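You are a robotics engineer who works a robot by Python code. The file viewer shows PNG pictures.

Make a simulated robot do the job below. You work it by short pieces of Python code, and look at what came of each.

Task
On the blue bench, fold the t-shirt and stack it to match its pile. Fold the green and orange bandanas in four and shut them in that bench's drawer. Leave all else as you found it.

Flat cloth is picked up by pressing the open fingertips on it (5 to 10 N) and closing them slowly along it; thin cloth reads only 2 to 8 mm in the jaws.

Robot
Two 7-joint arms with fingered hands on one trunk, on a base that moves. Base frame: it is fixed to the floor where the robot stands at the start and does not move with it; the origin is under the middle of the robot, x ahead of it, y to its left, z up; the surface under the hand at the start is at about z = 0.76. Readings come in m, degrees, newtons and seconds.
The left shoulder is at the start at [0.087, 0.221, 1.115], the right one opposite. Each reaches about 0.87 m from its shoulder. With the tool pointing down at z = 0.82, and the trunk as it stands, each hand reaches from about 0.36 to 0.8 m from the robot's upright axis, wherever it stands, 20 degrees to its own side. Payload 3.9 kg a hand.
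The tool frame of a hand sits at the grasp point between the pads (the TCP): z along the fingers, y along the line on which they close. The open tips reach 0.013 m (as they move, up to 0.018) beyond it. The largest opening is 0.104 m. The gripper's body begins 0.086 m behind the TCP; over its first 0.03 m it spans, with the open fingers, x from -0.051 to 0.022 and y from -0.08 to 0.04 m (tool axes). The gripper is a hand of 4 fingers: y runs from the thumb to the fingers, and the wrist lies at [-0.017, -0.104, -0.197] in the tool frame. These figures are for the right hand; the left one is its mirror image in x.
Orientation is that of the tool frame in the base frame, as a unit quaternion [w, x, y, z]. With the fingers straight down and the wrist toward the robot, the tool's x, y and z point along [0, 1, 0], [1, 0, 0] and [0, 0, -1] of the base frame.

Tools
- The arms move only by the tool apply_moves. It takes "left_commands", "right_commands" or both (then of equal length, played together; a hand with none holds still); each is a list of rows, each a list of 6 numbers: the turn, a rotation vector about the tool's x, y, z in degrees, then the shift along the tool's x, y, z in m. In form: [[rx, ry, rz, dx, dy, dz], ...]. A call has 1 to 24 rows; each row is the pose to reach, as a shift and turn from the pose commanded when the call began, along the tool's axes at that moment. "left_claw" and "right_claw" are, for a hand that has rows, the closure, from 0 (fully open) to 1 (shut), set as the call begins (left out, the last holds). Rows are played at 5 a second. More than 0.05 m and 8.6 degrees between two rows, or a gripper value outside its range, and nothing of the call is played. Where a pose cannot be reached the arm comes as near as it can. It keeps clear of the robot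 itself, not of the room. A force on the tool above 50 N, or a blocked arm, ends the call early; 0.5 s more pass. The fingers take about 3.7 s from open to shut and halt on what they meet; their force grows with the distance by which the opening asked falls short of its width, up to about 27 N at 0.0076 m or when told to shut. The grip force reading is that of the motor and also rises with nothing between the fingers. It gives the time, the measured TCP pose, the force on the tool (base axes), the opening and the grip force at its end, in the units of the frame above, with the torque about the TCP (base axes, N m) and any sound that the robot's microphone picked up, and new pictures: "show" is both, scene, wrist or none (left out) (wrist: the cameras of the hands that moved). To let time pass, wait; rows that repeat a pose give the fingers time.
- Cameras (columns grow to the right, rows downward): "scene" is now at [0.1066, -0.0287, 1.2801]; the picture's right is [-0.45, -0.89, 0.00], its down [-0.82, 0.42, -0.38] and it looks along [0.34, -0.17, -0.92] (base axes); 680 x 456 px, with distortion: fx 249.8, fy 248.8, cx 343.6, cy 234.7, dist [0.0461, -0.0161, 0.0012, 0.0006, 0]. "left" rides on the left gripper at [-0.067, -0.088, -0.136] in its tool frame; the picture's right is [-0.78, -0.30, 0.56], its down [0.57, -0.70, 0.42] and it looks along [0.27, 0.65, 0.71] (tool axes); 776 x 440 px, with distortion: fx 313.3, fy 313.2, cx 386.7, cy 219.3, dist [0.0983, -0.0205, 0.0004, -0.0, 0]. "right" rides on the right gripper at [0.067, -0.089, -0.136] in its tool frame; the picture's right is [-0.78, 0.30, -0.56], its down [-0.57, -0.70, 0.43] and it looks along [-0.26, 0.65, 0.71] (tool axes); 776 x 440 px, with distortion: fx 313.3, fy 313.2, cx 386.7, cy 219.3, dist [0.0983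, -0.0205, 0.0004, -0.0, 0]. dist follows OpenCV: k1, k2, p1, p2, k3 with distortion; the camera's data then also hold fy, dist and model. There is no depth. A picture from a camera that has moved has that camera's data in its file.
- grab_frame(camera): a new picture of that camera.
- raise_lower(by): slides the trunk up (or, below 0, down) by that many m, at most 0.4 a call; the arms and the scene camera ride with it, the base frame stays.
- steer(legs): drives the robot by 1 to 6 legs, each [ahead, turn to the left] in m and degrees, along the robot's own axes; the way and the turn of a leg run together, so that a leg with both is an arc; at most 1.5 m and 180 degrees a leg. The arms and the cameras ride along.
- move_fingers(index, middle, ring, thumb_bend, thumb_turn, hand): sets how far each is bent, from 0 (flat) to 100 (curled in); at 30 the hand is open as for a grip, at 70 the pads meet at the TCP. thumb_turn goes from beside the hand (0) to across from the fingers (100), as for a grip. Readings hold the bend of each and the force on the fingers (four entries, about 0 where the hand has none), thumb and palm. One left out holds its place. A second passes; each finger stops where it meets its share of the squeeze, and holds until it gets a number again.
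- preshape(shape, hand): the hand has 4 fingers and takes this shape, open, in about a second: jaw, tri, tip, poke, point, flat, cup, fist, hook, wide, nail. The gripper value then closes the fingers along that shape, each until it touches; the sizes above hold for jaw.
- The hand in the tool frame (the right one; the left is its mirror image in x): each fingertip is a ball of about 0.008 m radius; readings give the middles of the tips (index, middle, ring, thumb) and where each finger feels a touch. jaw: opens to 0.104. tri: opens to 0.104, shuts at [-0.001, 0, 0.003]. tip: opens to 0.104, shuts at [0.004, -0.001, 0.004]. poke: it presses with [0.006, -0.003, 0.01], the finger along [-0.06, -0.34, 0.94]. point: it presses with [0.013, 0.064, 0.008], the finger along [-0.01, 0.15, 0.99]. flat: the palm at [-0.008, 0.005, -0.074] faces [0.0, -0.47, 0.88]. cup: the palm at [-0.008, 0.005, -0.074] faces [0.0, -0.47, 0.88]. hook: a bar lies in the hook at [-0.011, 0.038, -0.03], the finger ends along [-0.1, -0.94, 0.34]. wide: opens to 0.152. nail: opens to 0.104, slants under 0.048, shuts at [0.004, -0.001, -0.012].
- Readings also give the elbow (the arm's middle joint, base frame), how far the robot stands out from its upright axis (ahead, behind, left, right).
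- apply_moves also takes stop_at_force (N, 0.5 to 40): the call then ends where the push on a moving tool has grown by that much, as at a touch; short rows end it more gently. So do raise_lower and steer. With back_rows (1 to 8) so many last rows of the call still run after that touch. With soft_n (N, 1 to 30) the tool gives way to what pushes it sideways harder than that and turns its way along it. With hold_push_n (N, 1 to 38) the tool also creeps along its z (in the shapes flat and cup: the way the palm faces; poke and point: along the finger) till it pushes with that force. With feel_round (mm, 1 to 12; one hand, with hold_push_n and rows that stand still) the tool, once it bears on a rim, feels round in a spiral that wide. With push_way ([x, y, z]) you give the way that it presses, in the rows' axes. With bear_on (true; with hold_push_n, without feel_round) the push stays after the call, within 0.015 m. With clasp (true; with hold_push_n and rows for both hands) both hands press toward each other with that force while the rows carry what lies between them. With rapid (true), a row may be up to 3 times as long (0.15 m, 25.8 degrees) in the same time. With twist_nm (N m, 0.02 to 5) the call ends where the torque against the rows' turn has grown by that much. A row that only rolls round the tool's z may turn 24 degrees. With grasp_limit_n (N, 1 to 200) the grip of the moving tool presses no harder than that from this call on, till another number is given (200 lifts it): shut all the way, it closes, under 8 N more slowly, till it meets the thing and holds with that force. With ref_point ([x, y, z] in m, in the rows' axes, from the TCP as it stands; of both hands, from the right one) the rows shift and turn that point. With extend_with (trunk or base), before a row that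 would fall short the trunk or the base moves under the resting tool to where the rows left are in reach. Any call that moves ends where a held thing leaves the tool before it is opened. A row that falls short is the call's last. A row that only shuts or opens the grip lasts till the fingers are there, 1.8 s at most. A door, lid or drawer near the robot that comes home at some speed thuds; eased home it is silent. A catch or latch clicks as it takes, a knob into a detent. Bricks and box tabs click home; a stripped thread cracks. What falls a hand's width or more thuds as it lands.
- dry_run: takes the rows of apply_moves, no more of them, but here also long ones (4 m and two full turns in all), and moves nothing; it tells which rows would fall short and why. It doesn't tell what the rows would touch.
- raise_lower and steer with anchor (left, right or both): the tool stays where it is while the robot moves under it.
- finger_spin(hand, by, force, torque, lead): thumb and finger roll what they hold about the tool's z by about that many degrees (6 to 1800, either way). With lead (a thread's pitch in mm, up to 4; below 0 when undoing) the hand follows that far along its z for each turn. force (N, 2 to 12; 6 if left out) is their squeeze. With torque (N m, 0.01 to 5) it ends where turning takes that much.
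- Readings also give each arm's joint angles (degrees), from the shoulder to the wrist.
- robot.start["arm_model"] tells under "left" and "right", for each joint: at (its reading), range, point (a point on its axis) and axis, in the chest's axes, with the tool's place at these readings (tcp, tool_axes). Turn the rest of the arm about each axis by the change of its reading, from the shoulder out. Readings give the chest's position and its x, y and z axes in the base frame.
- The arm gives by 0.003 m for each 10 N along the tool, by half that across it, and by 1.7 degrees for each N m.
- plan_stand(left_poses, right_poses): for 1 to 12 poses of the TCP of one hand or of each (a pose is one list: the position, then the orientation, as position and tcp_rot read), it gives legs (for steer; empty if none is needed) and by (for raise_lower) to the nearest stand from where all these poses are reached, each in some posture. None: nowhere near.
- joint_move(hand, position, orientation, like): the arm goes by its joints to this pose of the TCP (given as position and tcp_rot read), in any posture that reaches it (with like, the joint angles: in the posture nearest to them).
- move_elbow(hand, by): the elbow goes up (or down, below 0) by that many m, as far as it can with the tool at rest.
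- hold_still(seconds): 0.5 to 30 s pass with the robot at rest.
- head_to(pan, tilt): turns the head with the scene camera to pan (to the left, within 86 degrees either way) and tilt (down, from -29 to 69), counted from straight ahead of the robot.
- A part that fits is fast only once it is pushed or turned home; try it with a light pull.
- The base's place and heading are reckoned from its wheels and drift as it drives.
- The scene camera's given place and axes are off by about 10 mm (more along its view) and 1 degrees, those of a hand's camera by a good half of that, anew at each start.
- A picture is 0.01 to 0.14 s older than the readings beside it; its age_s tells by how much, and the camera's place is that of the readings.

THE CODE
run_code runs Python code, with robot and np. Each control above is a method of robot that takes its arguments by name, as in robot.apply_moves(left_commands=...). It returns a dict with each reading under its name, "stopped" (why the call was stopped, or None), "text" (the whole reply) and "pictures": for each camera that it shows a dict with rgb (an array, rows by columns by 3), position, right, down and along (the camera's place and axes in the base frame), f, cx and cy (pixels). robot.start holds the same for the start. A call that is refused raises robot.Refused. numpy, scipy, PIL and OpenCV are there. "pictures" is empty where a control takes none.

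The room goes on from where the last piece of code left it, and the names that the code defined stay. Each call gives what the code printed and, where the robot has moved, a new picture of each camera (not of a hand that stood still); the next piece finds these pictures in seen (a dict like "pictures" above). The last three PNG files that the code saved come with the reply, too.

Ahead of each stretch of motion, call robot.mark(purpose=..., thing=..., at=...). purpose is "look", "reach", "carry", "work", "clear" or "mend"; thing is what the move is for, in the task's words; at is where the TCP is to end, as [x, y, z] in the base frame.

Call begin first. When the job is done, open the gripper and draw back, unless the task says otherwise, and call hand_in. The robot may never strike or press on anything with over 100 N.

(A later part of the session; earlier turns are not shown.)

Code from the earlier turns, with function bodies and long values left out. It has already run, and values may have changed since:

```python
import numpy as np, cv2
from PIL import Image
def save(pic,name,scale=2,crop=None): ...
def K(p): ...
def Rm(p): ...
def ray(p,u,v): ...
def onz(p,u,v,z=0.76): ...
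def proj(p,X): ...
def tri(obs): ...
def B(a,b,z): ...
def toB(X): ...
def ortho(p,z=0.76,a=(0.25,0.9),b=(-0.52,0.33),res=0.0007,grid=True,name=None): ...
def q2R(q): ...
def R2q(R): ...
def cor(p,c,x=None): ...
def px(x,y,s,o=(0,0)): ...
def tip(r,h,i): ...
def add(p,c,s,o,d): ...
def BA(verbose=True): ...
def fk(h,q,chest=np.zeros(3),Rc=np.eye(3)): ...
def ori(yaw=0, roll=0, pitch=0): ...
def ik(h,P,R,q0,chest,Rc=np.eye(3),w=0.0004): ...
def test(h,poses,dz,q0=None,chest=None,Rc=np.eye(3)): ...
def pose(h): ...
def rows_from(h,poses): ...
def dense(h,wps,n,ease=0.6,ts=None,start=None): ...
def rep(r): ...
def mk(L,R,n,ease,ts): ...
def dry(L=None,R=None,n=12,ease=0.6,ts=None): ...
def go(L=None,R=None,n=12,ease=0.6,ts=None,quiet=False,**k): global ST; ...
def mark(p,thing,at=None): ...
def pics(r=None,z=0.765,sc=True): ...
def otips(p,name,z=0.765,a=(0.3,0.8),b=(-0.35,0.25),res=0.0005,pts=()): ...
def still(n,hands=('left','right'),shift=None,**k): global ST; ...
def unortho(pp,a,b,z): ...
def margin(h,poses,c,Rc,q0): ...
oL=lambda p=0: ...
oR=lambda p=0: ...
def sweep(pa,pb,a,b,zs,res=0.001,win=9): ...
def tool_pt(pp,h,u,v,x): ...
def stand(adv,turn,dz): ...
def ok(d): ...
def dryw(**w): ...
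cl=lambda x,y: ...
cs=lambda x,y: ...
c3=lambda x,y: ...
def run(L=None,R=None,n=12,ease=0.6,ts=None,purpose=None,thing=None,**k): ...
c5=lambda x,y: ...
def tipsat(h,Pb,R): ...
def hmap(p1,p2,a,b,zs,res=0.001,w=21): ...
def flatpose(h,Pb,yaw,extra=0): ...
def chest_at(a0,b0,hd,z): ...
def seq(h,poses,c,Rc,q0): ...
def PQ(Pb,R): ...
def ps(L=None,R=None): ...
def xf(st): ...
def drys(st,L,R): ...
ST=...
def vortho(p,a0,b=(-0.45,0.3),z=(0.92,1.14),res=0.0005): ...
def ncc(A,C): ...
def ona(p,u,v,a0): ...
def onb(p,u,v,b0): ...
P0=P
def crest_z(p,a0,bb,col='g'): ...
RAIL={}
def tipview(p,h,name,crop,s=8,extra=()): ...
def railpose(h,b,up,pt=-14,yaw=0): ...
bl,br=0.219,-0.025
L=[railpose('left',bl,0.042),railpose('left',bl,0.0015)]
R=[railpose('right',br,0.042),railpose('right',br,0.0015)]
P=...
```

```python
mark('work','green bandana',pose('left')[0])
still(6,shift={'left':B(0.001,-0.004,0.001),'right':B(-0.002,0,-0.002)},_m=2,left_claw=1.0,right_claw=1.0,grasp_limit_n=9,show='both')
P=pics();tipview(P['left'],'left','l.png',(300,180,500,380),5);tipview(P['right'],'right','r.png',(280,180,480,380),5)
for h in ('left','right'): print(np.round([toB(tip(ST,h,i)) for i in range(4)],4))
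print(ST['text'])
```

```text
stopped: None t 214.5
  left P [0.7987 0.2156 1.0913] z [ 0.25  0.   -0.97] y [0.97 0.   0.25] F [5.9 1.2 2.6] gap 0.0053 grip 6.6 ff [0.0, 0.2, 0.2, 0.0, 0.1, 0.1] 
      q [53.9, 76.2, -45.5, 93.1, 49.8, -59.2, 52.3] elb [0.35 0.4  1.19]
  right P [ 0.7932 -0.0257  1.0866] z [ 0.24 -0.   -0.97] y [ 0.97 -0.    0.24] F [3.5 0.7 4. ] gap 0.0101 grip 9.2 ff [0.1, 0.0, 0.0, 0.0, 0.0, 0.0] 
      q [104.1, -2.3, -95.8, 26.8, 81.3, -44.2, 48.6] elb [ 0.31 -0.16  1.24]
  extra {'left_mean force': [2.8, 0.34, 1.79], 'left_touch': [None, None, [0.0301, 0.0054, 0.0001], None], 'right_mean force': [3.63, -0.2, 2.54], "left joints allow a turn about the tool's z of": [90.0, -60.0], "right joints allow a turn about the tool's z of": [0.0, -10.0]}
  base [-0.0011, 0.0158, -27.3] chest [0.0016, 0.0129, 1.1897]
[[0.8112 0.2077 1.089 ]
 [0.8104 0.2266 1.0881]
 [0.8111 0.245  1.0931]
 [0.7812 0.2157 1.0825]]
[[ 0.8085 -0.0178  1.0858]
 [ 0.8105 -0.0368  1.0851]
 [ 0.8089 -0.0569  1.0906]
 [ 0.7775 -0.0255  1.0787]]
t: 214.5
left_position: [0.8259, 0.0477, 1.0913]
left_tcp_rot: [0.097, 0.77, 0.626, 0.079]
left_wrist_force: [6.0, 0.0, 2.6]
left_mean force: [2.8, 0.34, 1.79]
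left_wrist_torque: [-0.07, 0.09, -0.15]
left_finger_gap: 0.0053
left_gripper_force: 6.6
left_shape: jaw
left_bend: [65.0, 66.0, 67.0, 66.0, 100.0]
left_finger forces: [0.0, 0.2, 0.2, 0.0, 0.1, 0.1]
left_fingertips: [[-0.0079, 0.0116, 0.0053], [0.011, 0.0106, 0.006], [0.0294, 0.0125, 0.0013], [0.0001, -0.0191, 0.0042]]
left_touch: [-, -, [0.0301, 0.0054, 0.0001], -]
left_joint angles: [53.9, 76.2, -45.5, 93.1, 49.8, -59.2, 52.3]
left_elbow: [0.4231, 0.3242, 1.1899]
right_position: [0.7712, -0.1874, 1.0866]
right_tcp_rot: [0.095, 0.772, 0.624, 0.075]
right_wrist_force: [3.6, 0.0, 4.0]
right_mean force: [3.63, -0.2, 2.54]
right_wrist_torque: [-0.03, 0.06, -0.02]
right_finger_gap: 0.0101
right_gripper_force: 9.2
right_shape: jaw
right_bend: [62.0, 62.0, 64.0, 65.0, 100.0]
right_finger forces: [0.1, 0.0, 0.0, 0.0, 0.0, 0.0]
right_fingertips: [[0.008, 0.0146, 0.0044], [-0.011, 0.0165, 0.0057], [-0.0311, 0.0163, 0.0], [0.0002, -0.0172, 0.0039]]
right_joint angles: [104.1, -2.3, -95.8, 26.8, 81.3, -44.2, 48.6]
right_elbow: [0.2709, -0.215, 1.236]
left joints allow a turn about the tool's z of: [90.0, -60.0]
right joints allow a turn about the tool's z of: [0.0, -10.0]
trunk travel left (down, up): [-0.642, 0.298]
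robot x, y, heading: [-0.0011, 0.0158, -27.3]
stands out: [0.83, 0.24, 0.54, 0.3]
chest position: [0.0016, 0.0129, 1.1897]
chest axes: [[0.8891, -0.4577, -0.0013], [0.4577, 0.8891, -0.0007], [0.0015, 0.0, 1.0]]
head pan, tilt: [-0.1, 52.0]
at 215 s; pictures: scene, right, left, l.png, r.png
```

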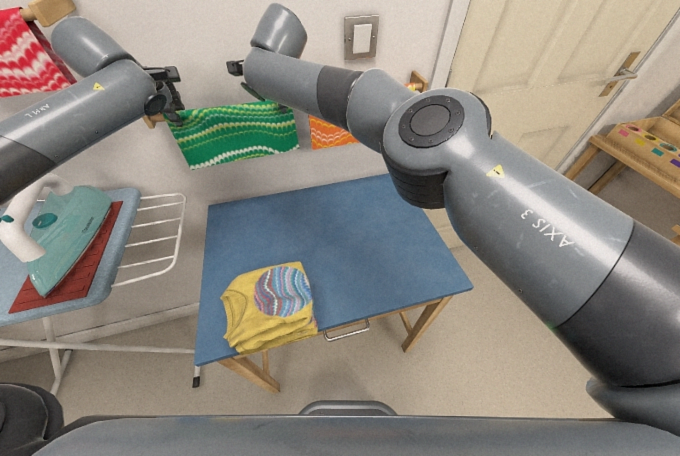

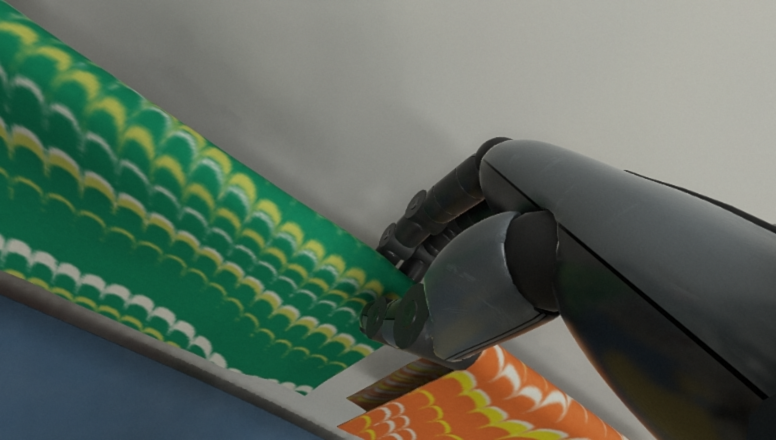

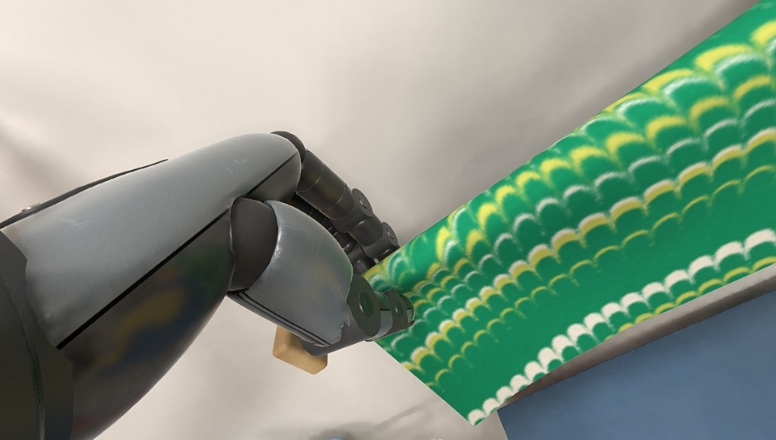

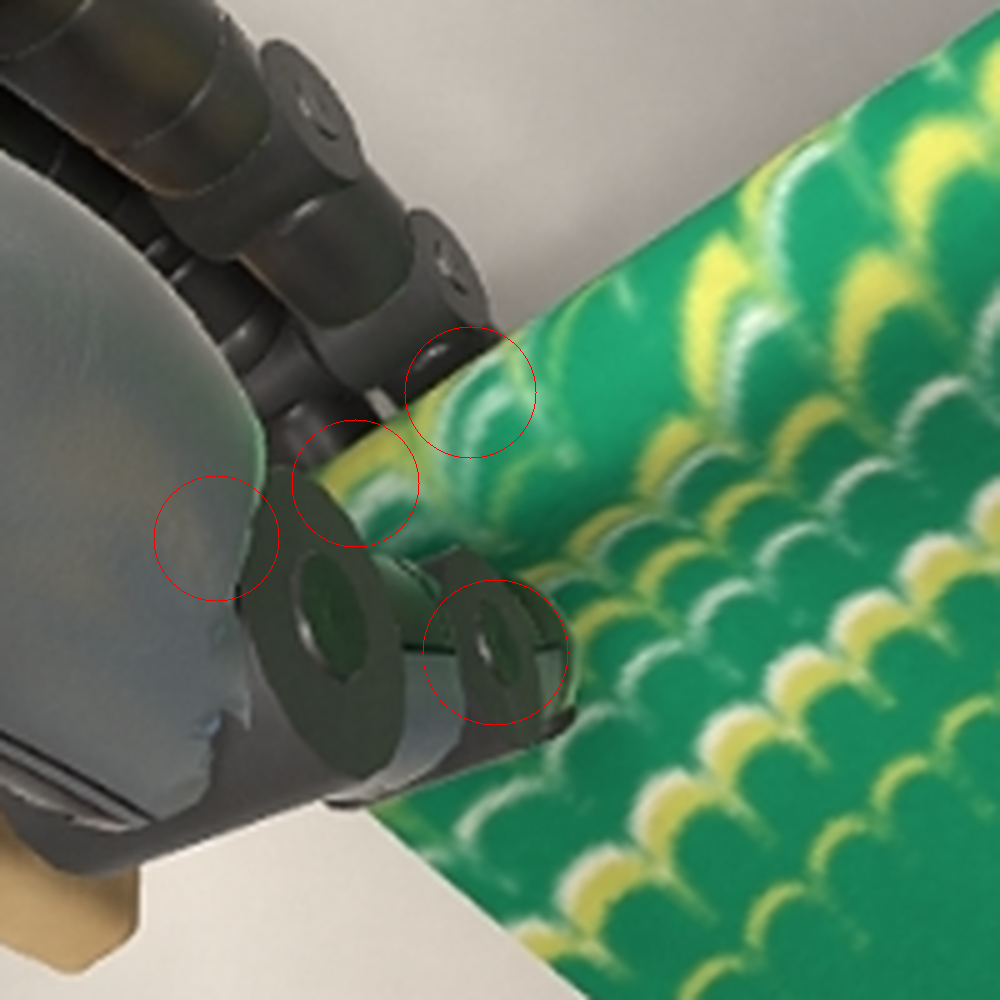

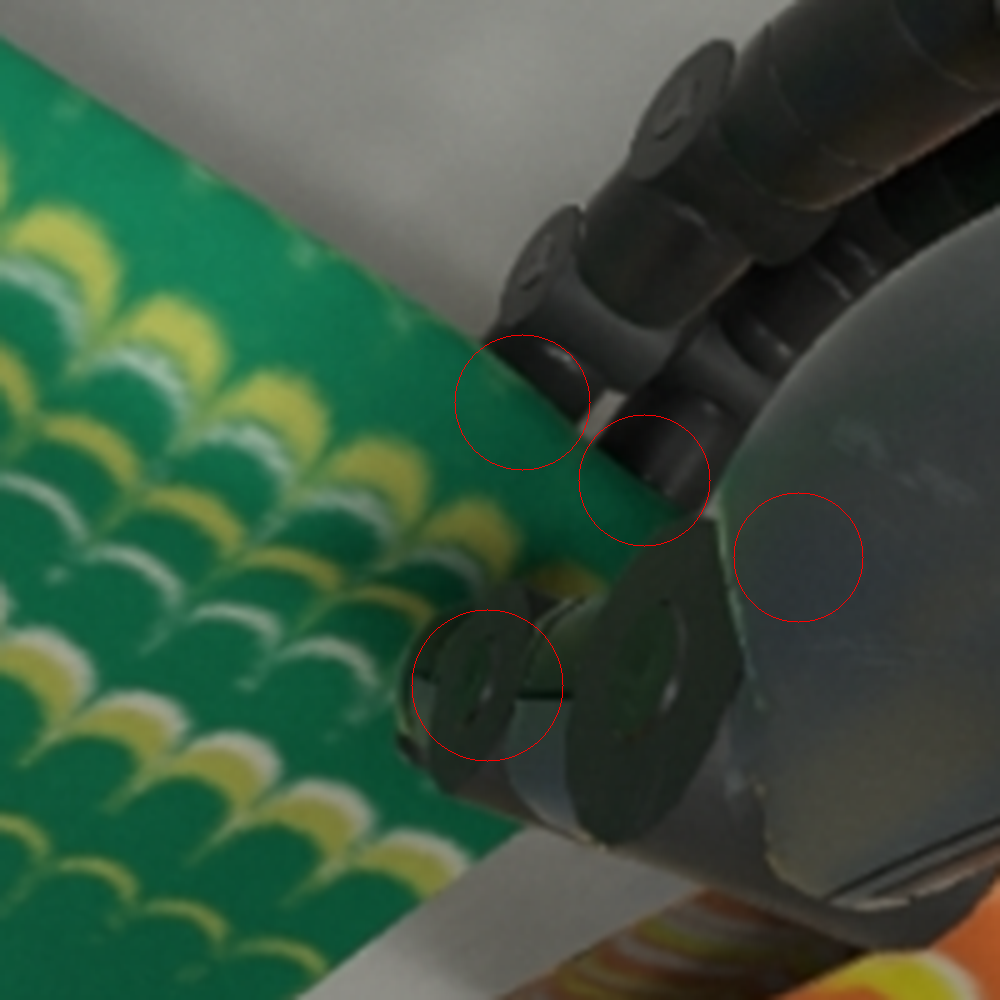

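```python
ax=-pose('left')[1][:,2]
mark('work','green bandana',pose('left')[0]+ax*0.028)
still(13,shift={'left':ax*0.028+B(-0.002,0,0),'right':ax*0.028+B(-0.001,0,0)},left_claw=1.0,right_claw=1.0,show='both')
P=pics();tipview(P['left'],'left','l.png',(280,180,520,420),4);tipview(P['right'],'right','r.png',(260,180,500,420),4)
for h in ('left','right'): print(np.round([toB(tip(ST,h,i)) for i in range(4)],4))
```

```text
stopped: None t 217.9
  left P [0.787  0.2153 1.1187] z [ 0.25  0.   -0.97] y [0.97 0.   0.25] F [0.4 0.3 0.3] gap 0.0 grip 8.9 ff [0.1, 0.0, 0.0, 0.0, 0.1, 0.0] 
      q [55.1, 78.0, -43.8, 95.3, 52.1, -62.2, 51.6] elb [0.34 0.41 1.2 ]
  right P [ 0.783  -0.0255  1.112 ] z [ 0.24 -0.01 -0.97] y [ 0.97 -0.    0.24] F [0.4 0.3 0.4] gap 0.0022 grip 8.9 ff [0.1, 0.0, 0.1, 0.0, 0.0, 0.0] 
      q [106.7, 4.2, -94.9, 37.4, 78.9, -46.6, 53.4] elb [ 0.31 -0.18  1.26]
  extra {"left joints allow a turn about the tool's z of": [90.0, -60.0], "right joints allow a turn about the tool's z of": [10.0, -20.0]}
  base [-0.0012, 0.0159, -27.3] chest [0.0001, 0.0132, 1.1897]
[[0.7936 0.2084 1.116 ]
 [0.7921 0.2264 1.1166]
 [0.7949 0.2449 1.1211]
 [0.7793 0.2155 1.1154]]
[[ 0.7909 -0.0185  1.1095]
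 [ 0.7911 -0.0366  1.1111]
 [ 0.7925 -0.0561  1.1144]
 [ 0.7773 -0.026   1.1082]]
at 218 s; pictures: scene, right, left, l.png, r.png
```

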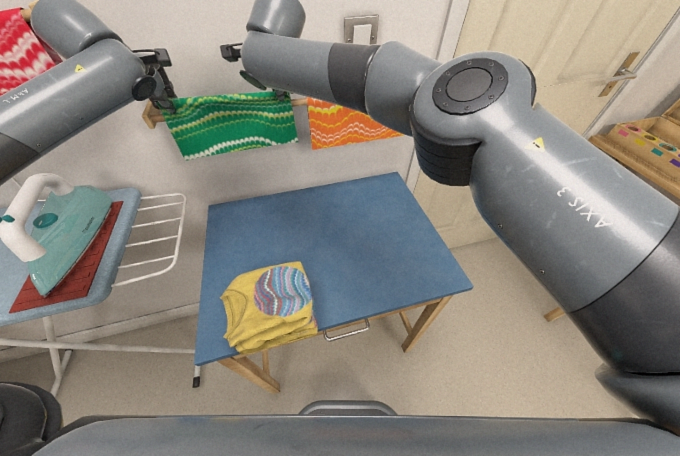

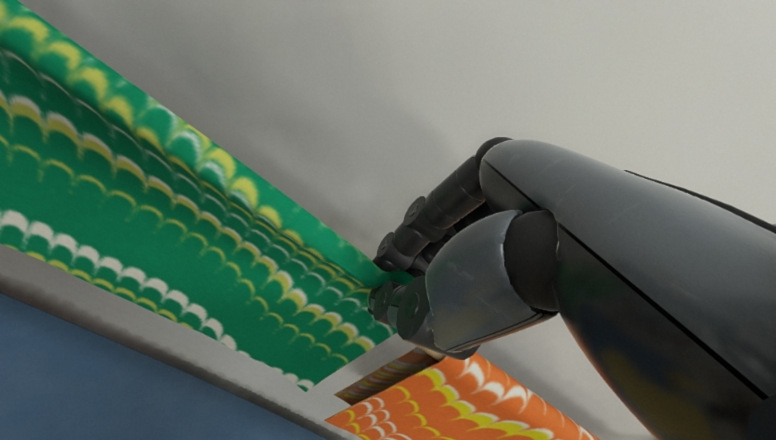

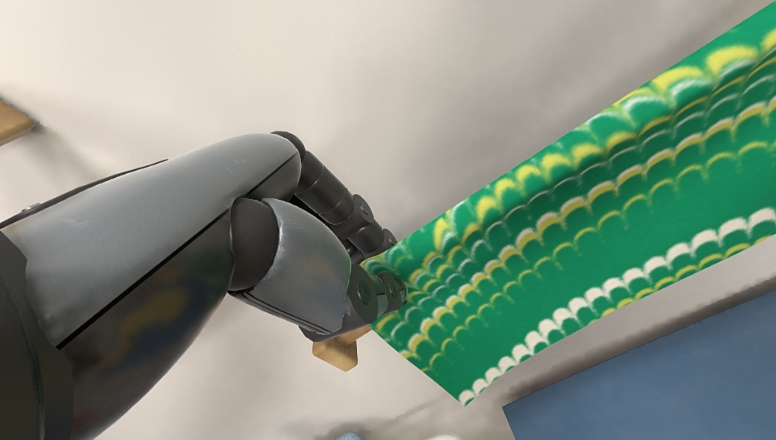

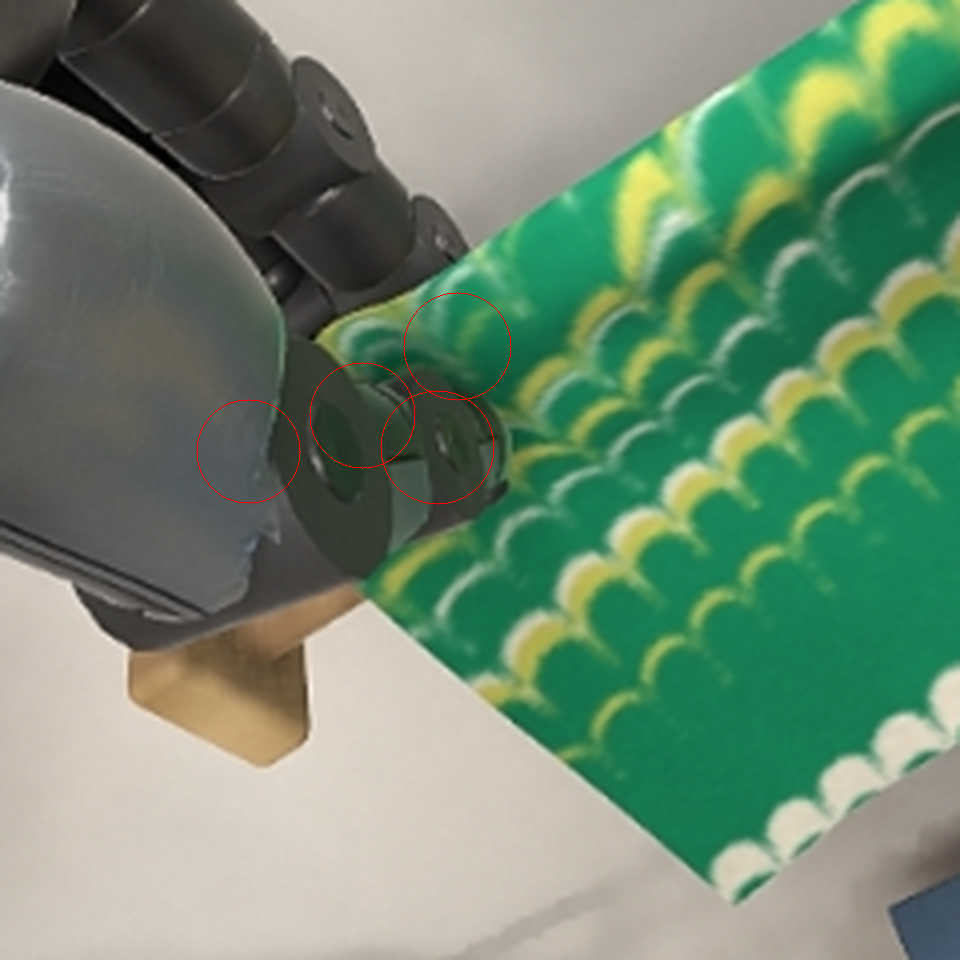

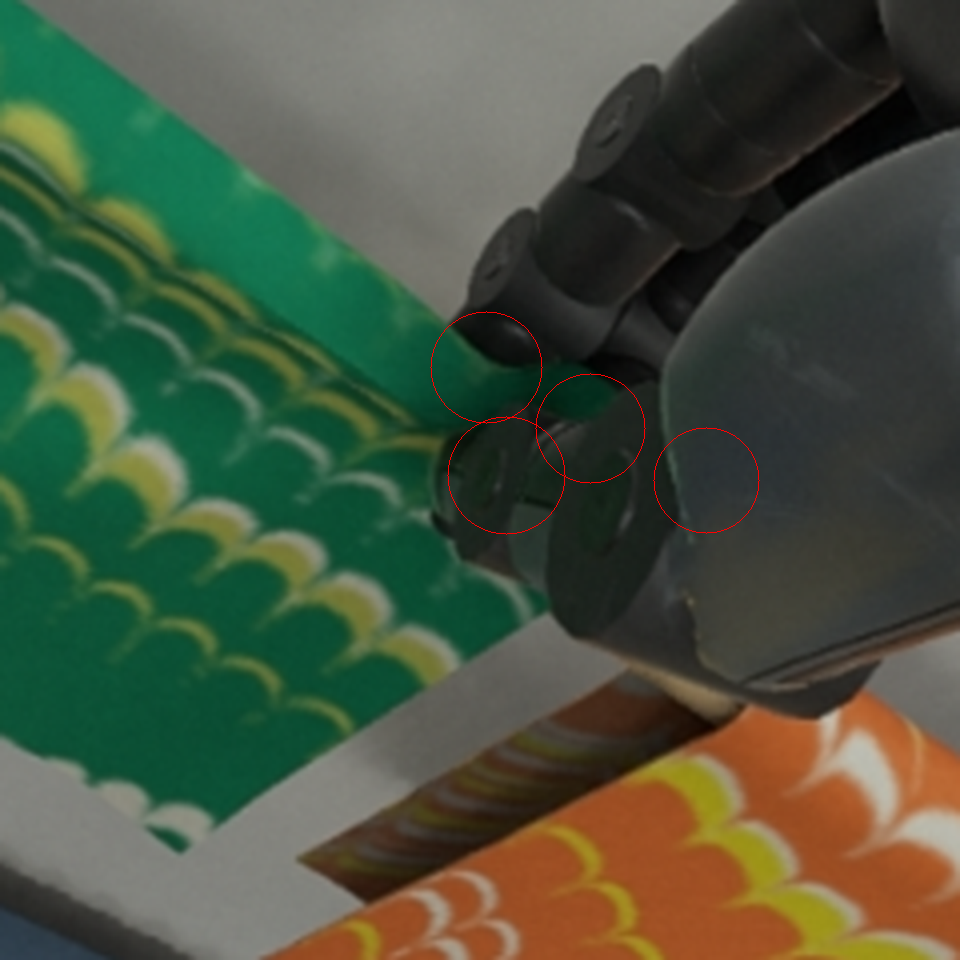

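```python
def pair(Ma,Mb,z,phi,d,ol,orr):
    u=np.array([np.cos(np.radians(phi)),np.sin(np.radians(phi))])*d/2
    return (B(Ma+u[0],Mb+u[1],z),ori(*ol)),(B(Ma-u[0],Mb-u[1],z),ori(*orr))
d0=np.linalg.norm(pose('left')[0]-pose('right')[0]);print(d0)
dd=d0-0.002
W1=[pair(0.755,0.093,1.158,90,dd,(0,0,-20),(0,0,-20)),pair(0.69,0.085,1.175,88,dd,(-2,0,-24),(-2,0,-24)),pair(0.635,0.045,1.15,80,dd,(-10,0,-22),(-8,0,-20))]
W2=[pair(0.585,-0.04,1.09,62,dd,(-28,-3,-20),(-20,0,-14)),pair(0.545,-0.13,1.03,40,dd,(-46,-6,-18),(-33,0,-7)),pair(0.515,-0.21,0.975,18,dd,(-62,-8,-15),(-46,0,0)),pair(0.50,-0.25,0.93,0,dd,(-74,-10,-12),(-56,0,4))]
W3=[pair(0.50,-0.215,0.89,0,dd,(-76,-12,-12),(-56,-2,3)),pair(0.50,-0.14,0.832,0,dd,(-78,-16,-10),(-56,-6,2)),pair(0.50,-0.07,0.784,0,dd,(-80,-20,-8),(-56,-8,0))]
A=W1+W2+W3
print(dryw(left=[w[0] for w in A],right=[w[1] for w in A]))
A=W1+W2
tsl=np.cumsum([0.06,0.07,0.075,0.11,0.11,0.10,0.08]);tsl/=tsl[-1]
d=dry(L=[w[0] for w in A],R=[w[1] for w in A],n=24,ease=0.4,ts=tsl)
dl=dense('left',[w[0] for w in A],24,0.4,tsl);dr=dense('right',[w[1] for w in A],24,0.4,tsl)
print(np.round([np.linalg.norm(x[0]-y[0]) for x,y in zip(dl,dr)],4))
print(np.round([np.linalg.norm(dr[i+1][0]-dr[i][0]) for i in range(23)],3))
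```

```text
0.24094219223705923
every row is in reach
True
every row is in reach
left fingertips at the last pose, as now bent (base frame): [[0.55, -0.379, 0.925], [0.568, -0.376, 0.929], [0.586, -0.377, 0.935], [0.556, -0.364, 0.925]]
right fingertips at the last pose, as now bent (base frame): [[0.331, -0.326, 0.924], [0.314, -0.333, 0.926], [0.297, -0.341, 0.93], [0.319, -0.316, 0.927]]
[0.2402 0.2396 0.2391 0.2384 0.2381 0.2388 0.2396 0.239  0.2391 0.2394
 0.2394 0.2392 0.2387 0.2387 0.239  0.239  0.239  0.2396 0.2398 0.2388
 0.2382 0.2385 0.2388 0.2389]
[0.018 0.017 0.019 0.026 0.028 0.029 0.033 0.033 0.034 0.036 0.035 0.033
 0.032 0.031 0.028 0.027 0.025 0.022 0.017 0.015 0.013 0.011 0.01 ]
at 219 s; pictures: scene
```

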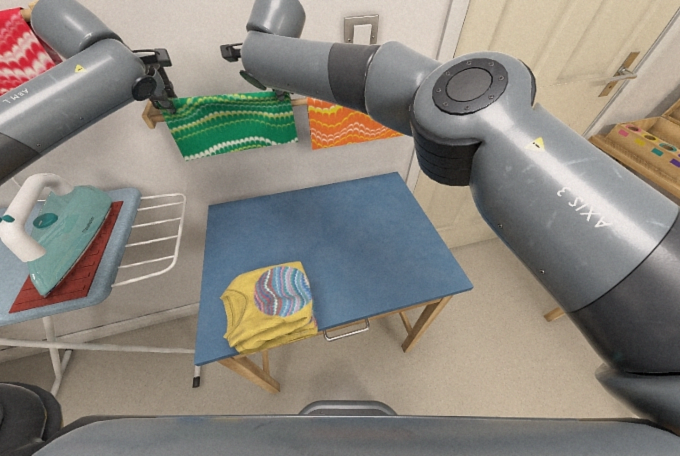

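```python
if run(L=[w[0] for w in W1],R=[w[1] for w in W1],n=12,ease=0.6,purpose='carry',thing='green bandana',left_claw=1.0,right_claw=1.0,grasp_limit_n=200,show='both'):
    P=pics();save(P['scene'],'s.png',2)
    if ST['stopped'] is None and min(ST['left_gripper_force'],ST['right_gripper_force'])>15:
        tsl=np.cumsum([0.11,0.11,0.10,0.08]);tsl/=tsl[-1]
        if run(L=[w[0] for w in W2],R=[w[1] for w in W2],n=20,ease=0.6,ts=tsl,purpose='carry',thing='green bandana',show='both'):
            P=pics();save(P['scene'],'s2.png',2)
```

```text
stopped: None t 221.9
  left P [0.6562 0.1618 1.1499] z [ 0.37  0.   -0.93] y [ 0.92 -0.17  0.37] F [0.5 1.1 0.6] gap 0.0 grip 27.1 ff [0.0, 0.1, 0.1, 0.1, 0.0, 0.1] 
      q [42.5, 101.1, -35.8, 129.7, 48.9, -56.7, 67.8] elb [0.26 0.46 1.26]
  right P [ 0.6145 -0.0737  1.1501] z [ 0.34  0.   -0.94] y [ 0.93 -0.14  0.34] F [0.5 0.4 0.2] gap 0.0 grip 27.1 ff [0.0, 0.0, 0.0, 0.1, 0.0, 0.0] 
      q [116.7, 45.7, -100.2, 109.9, 53.6, -60.2, 101.1] elb [ 0.24 -0.35  1.36]
  extra {"left joints allow a turn about the tool's z of": [220.0, -110.0], "right joints allow a turn about the tool's z of": [110.0, -50.0]}
  base [-0.0012, 0.0159, -27.3] chest [0.0003, 0.0132, 1.1899]
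stopped: None t 227.7
  left P [ 0.6177 -0.248   0.9286] z [ 0.21 -0.17 -0.96] y [ 0.23 -0.95  0.22] F [0.6 0.5 0.4] gap 0.0 grip 26.5 ff [0.1, 0.1, 0.0, 0.1, 0.0, 0.0] 
      q [66.4, 33.0, -69.6, 85.6, 57.3, -36.8, 9.4] elb [0.42 0.21 1.12]
  right P [ 0.3815 -0.2495  0.9285] z [-0.07  0.   -1.  ] y [ 0.56 -0.83 -0.04] F [0.3 0.4 0.2] gap 0.0 grip 26.5 ff [0.0, 0.0, 0.0, 0.0, 0.0, 0.0] 
      q [54.5, 62.0, -71.5, 140.8, 42.5, -110.3, 124.8] elb [ 0.15 -0.48  1.14]
  extra {"left joints allow a turn about the tool's z of": [60.0, -60.0], "right joints allow a turn about the tool's z of": [40.0, -290.0]}
  base [-0.0012, 0.0159, -27.3] chest [-0.0001, 0.0132, 1.1895]
at 228 s; pictures: scene, right, left, s.png, s2.png
```

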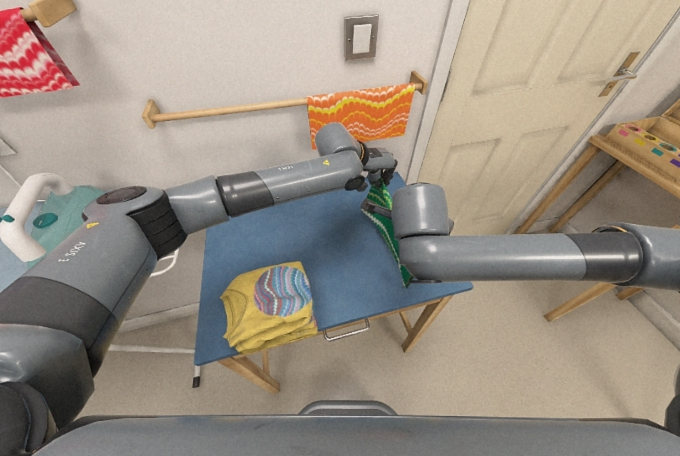

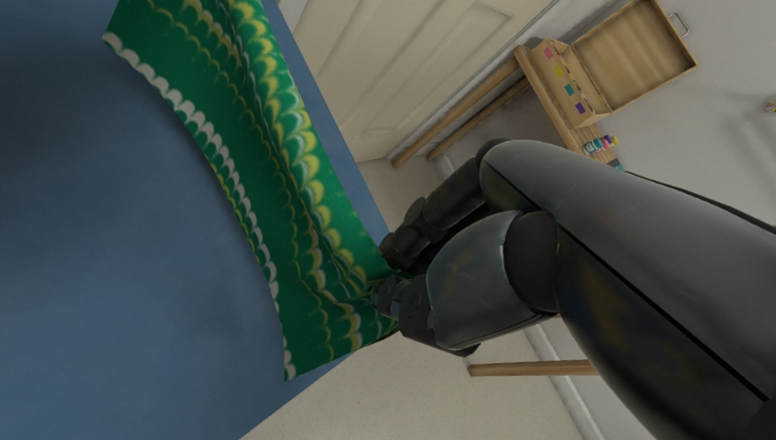

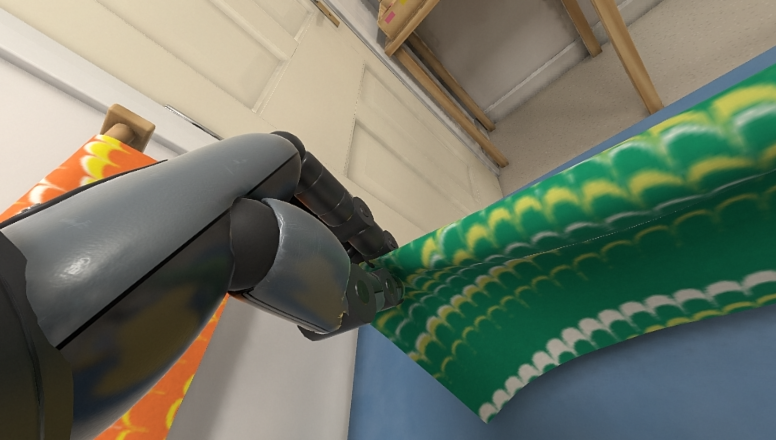

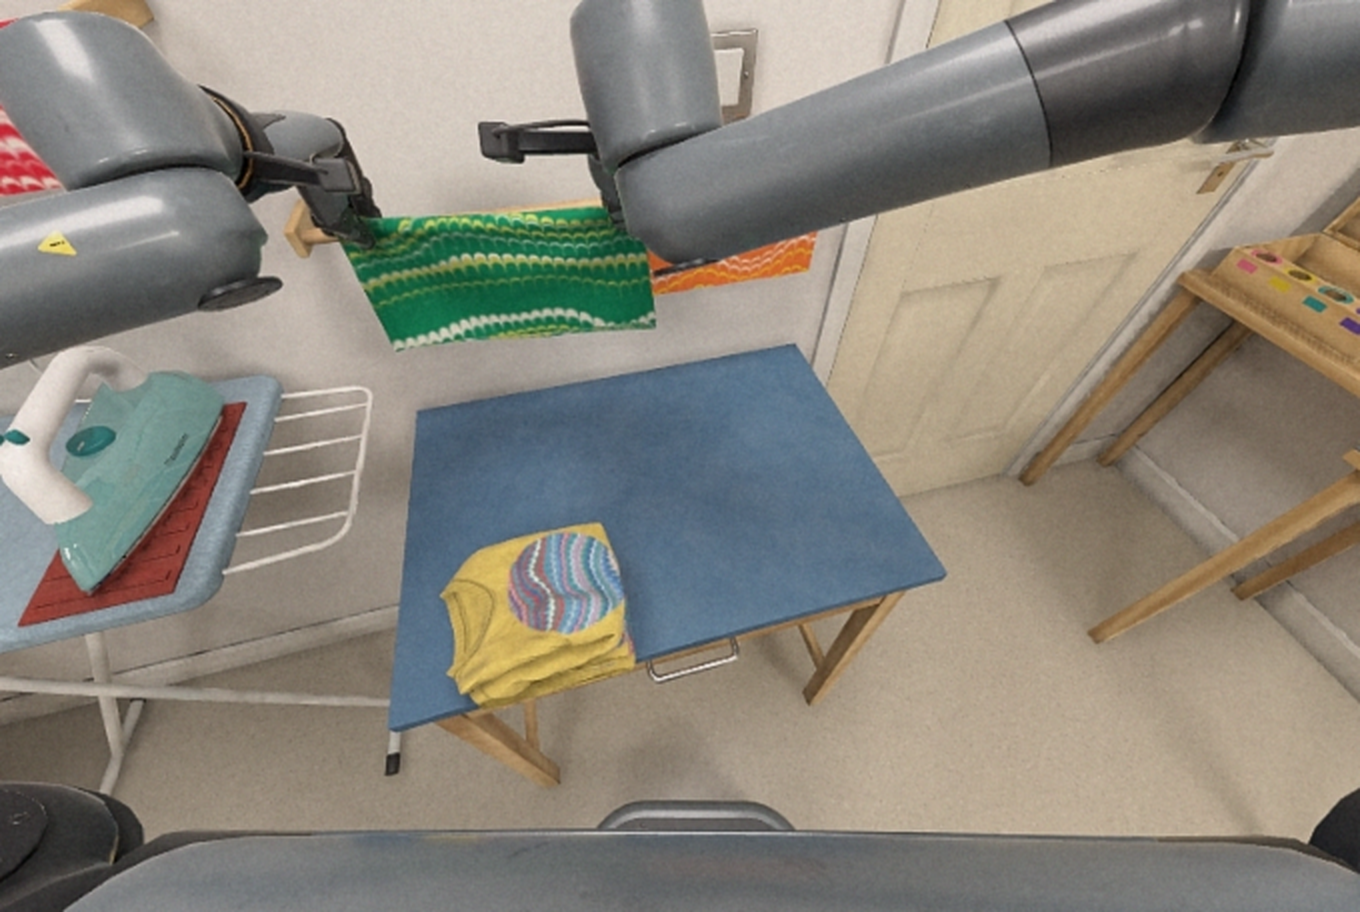

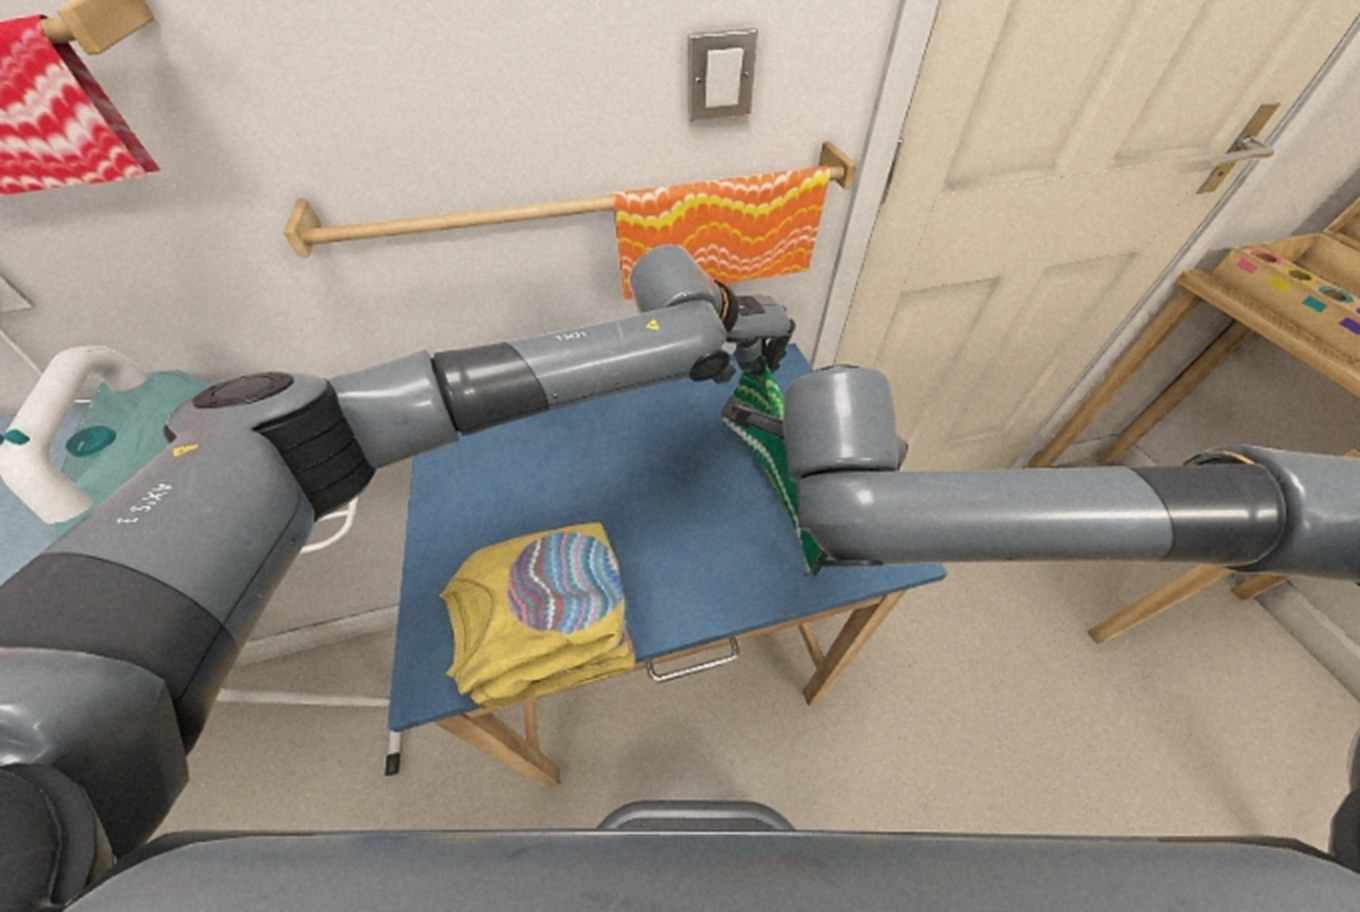

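```python
print('far',toB(tri([(P['left'],487,424),(P['right'],103,37),(P['scene'],362,209)])[0]).round(3),'near',toB(tri([(P['right'],286,381),(P['scene'],406,287)])[0]).round(3))
W3=[pair(0.50,-0.238,0.899,0,dd,(-76,-11,-12),(-57,-1,3)),pair(0.50,-0.185,0.872,0,dd,(-77,-14,-11),(-58,-4,2)),pair(0.50,-0.122,0.826,0,dd,(-79,-18,-9),(-59,-7,1)),pair(0.50,-0.064,0.785,0,dd,(-81,-22,-7),(-60,-10,0))]
Pq,Rq=W3[-1][1];print('right cam',toB(Pq+Rq@np.array([0.067,-0.089,-0.136])).round(3),'thumb base',toB(Pq+Rq@np.array([0.0,-0.08,-0.086])).round(3))
if run(L=[w[0] for w in W3],R=[w[1] for w in W3],n=18,ease=0.5,purpose='carry',thing='green bandana',show='both'):
    P=pics();save(P['scene'],'s.png',4,crop=(270,150,490,330));save(P['left'],'l.png',2);save(P['right'],'r.png',2)
```

```text
far [ 0.628 -0.2    0.822] near [ 0.349 -0.223  0.822]
right cam [0.394 0.069 0.9  ] thumb base [0.341 0.019 0.858]
stopped: None t 232.2
  left P [ 0.6194 -0.0639  0.7844] z [ 0.11 -0.37 -0.92] y [ 0.11 -0.92  0.38] F [ 0.9 -0.2  0. ] gap 0.0 grip 26.7 ff [0.0, 0.0, 0.1, 0.1, 0.0, 0.0] 
      q [41.0, 48.7, -55.7, 84.2, 111.7, -29.7, -62.0] elb [0.36 0.33 1.06]
  right P [ 0.3809 -0.0638  0.7848] z [ 0.   -0.17 -0.99] y [ 0.5  -0.85  0.15] F [-0.   0.1  0.2] gap 0.0 grip 27.0 ff [0.0, 0.0, 0.1, 0.1, 0.0, 0.0] 
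      q [67.3, 13.3, -102.1, 106.2, 45.9, -115.4, 156.8] elb [ 0.28 -0.28  1.08]
  extra {"left joints allow a turn about the tool's z of": [140.0, -10.0], "right joints allow a turn about the tool's z of": [10.0, -240.0]}
  base [-0.0012, 0.0159, -27.3] chest [0.0001, 0.0132, 1.1901]
at 232 s; pictures: scene, right, left, s.png, l.png, r.png
```

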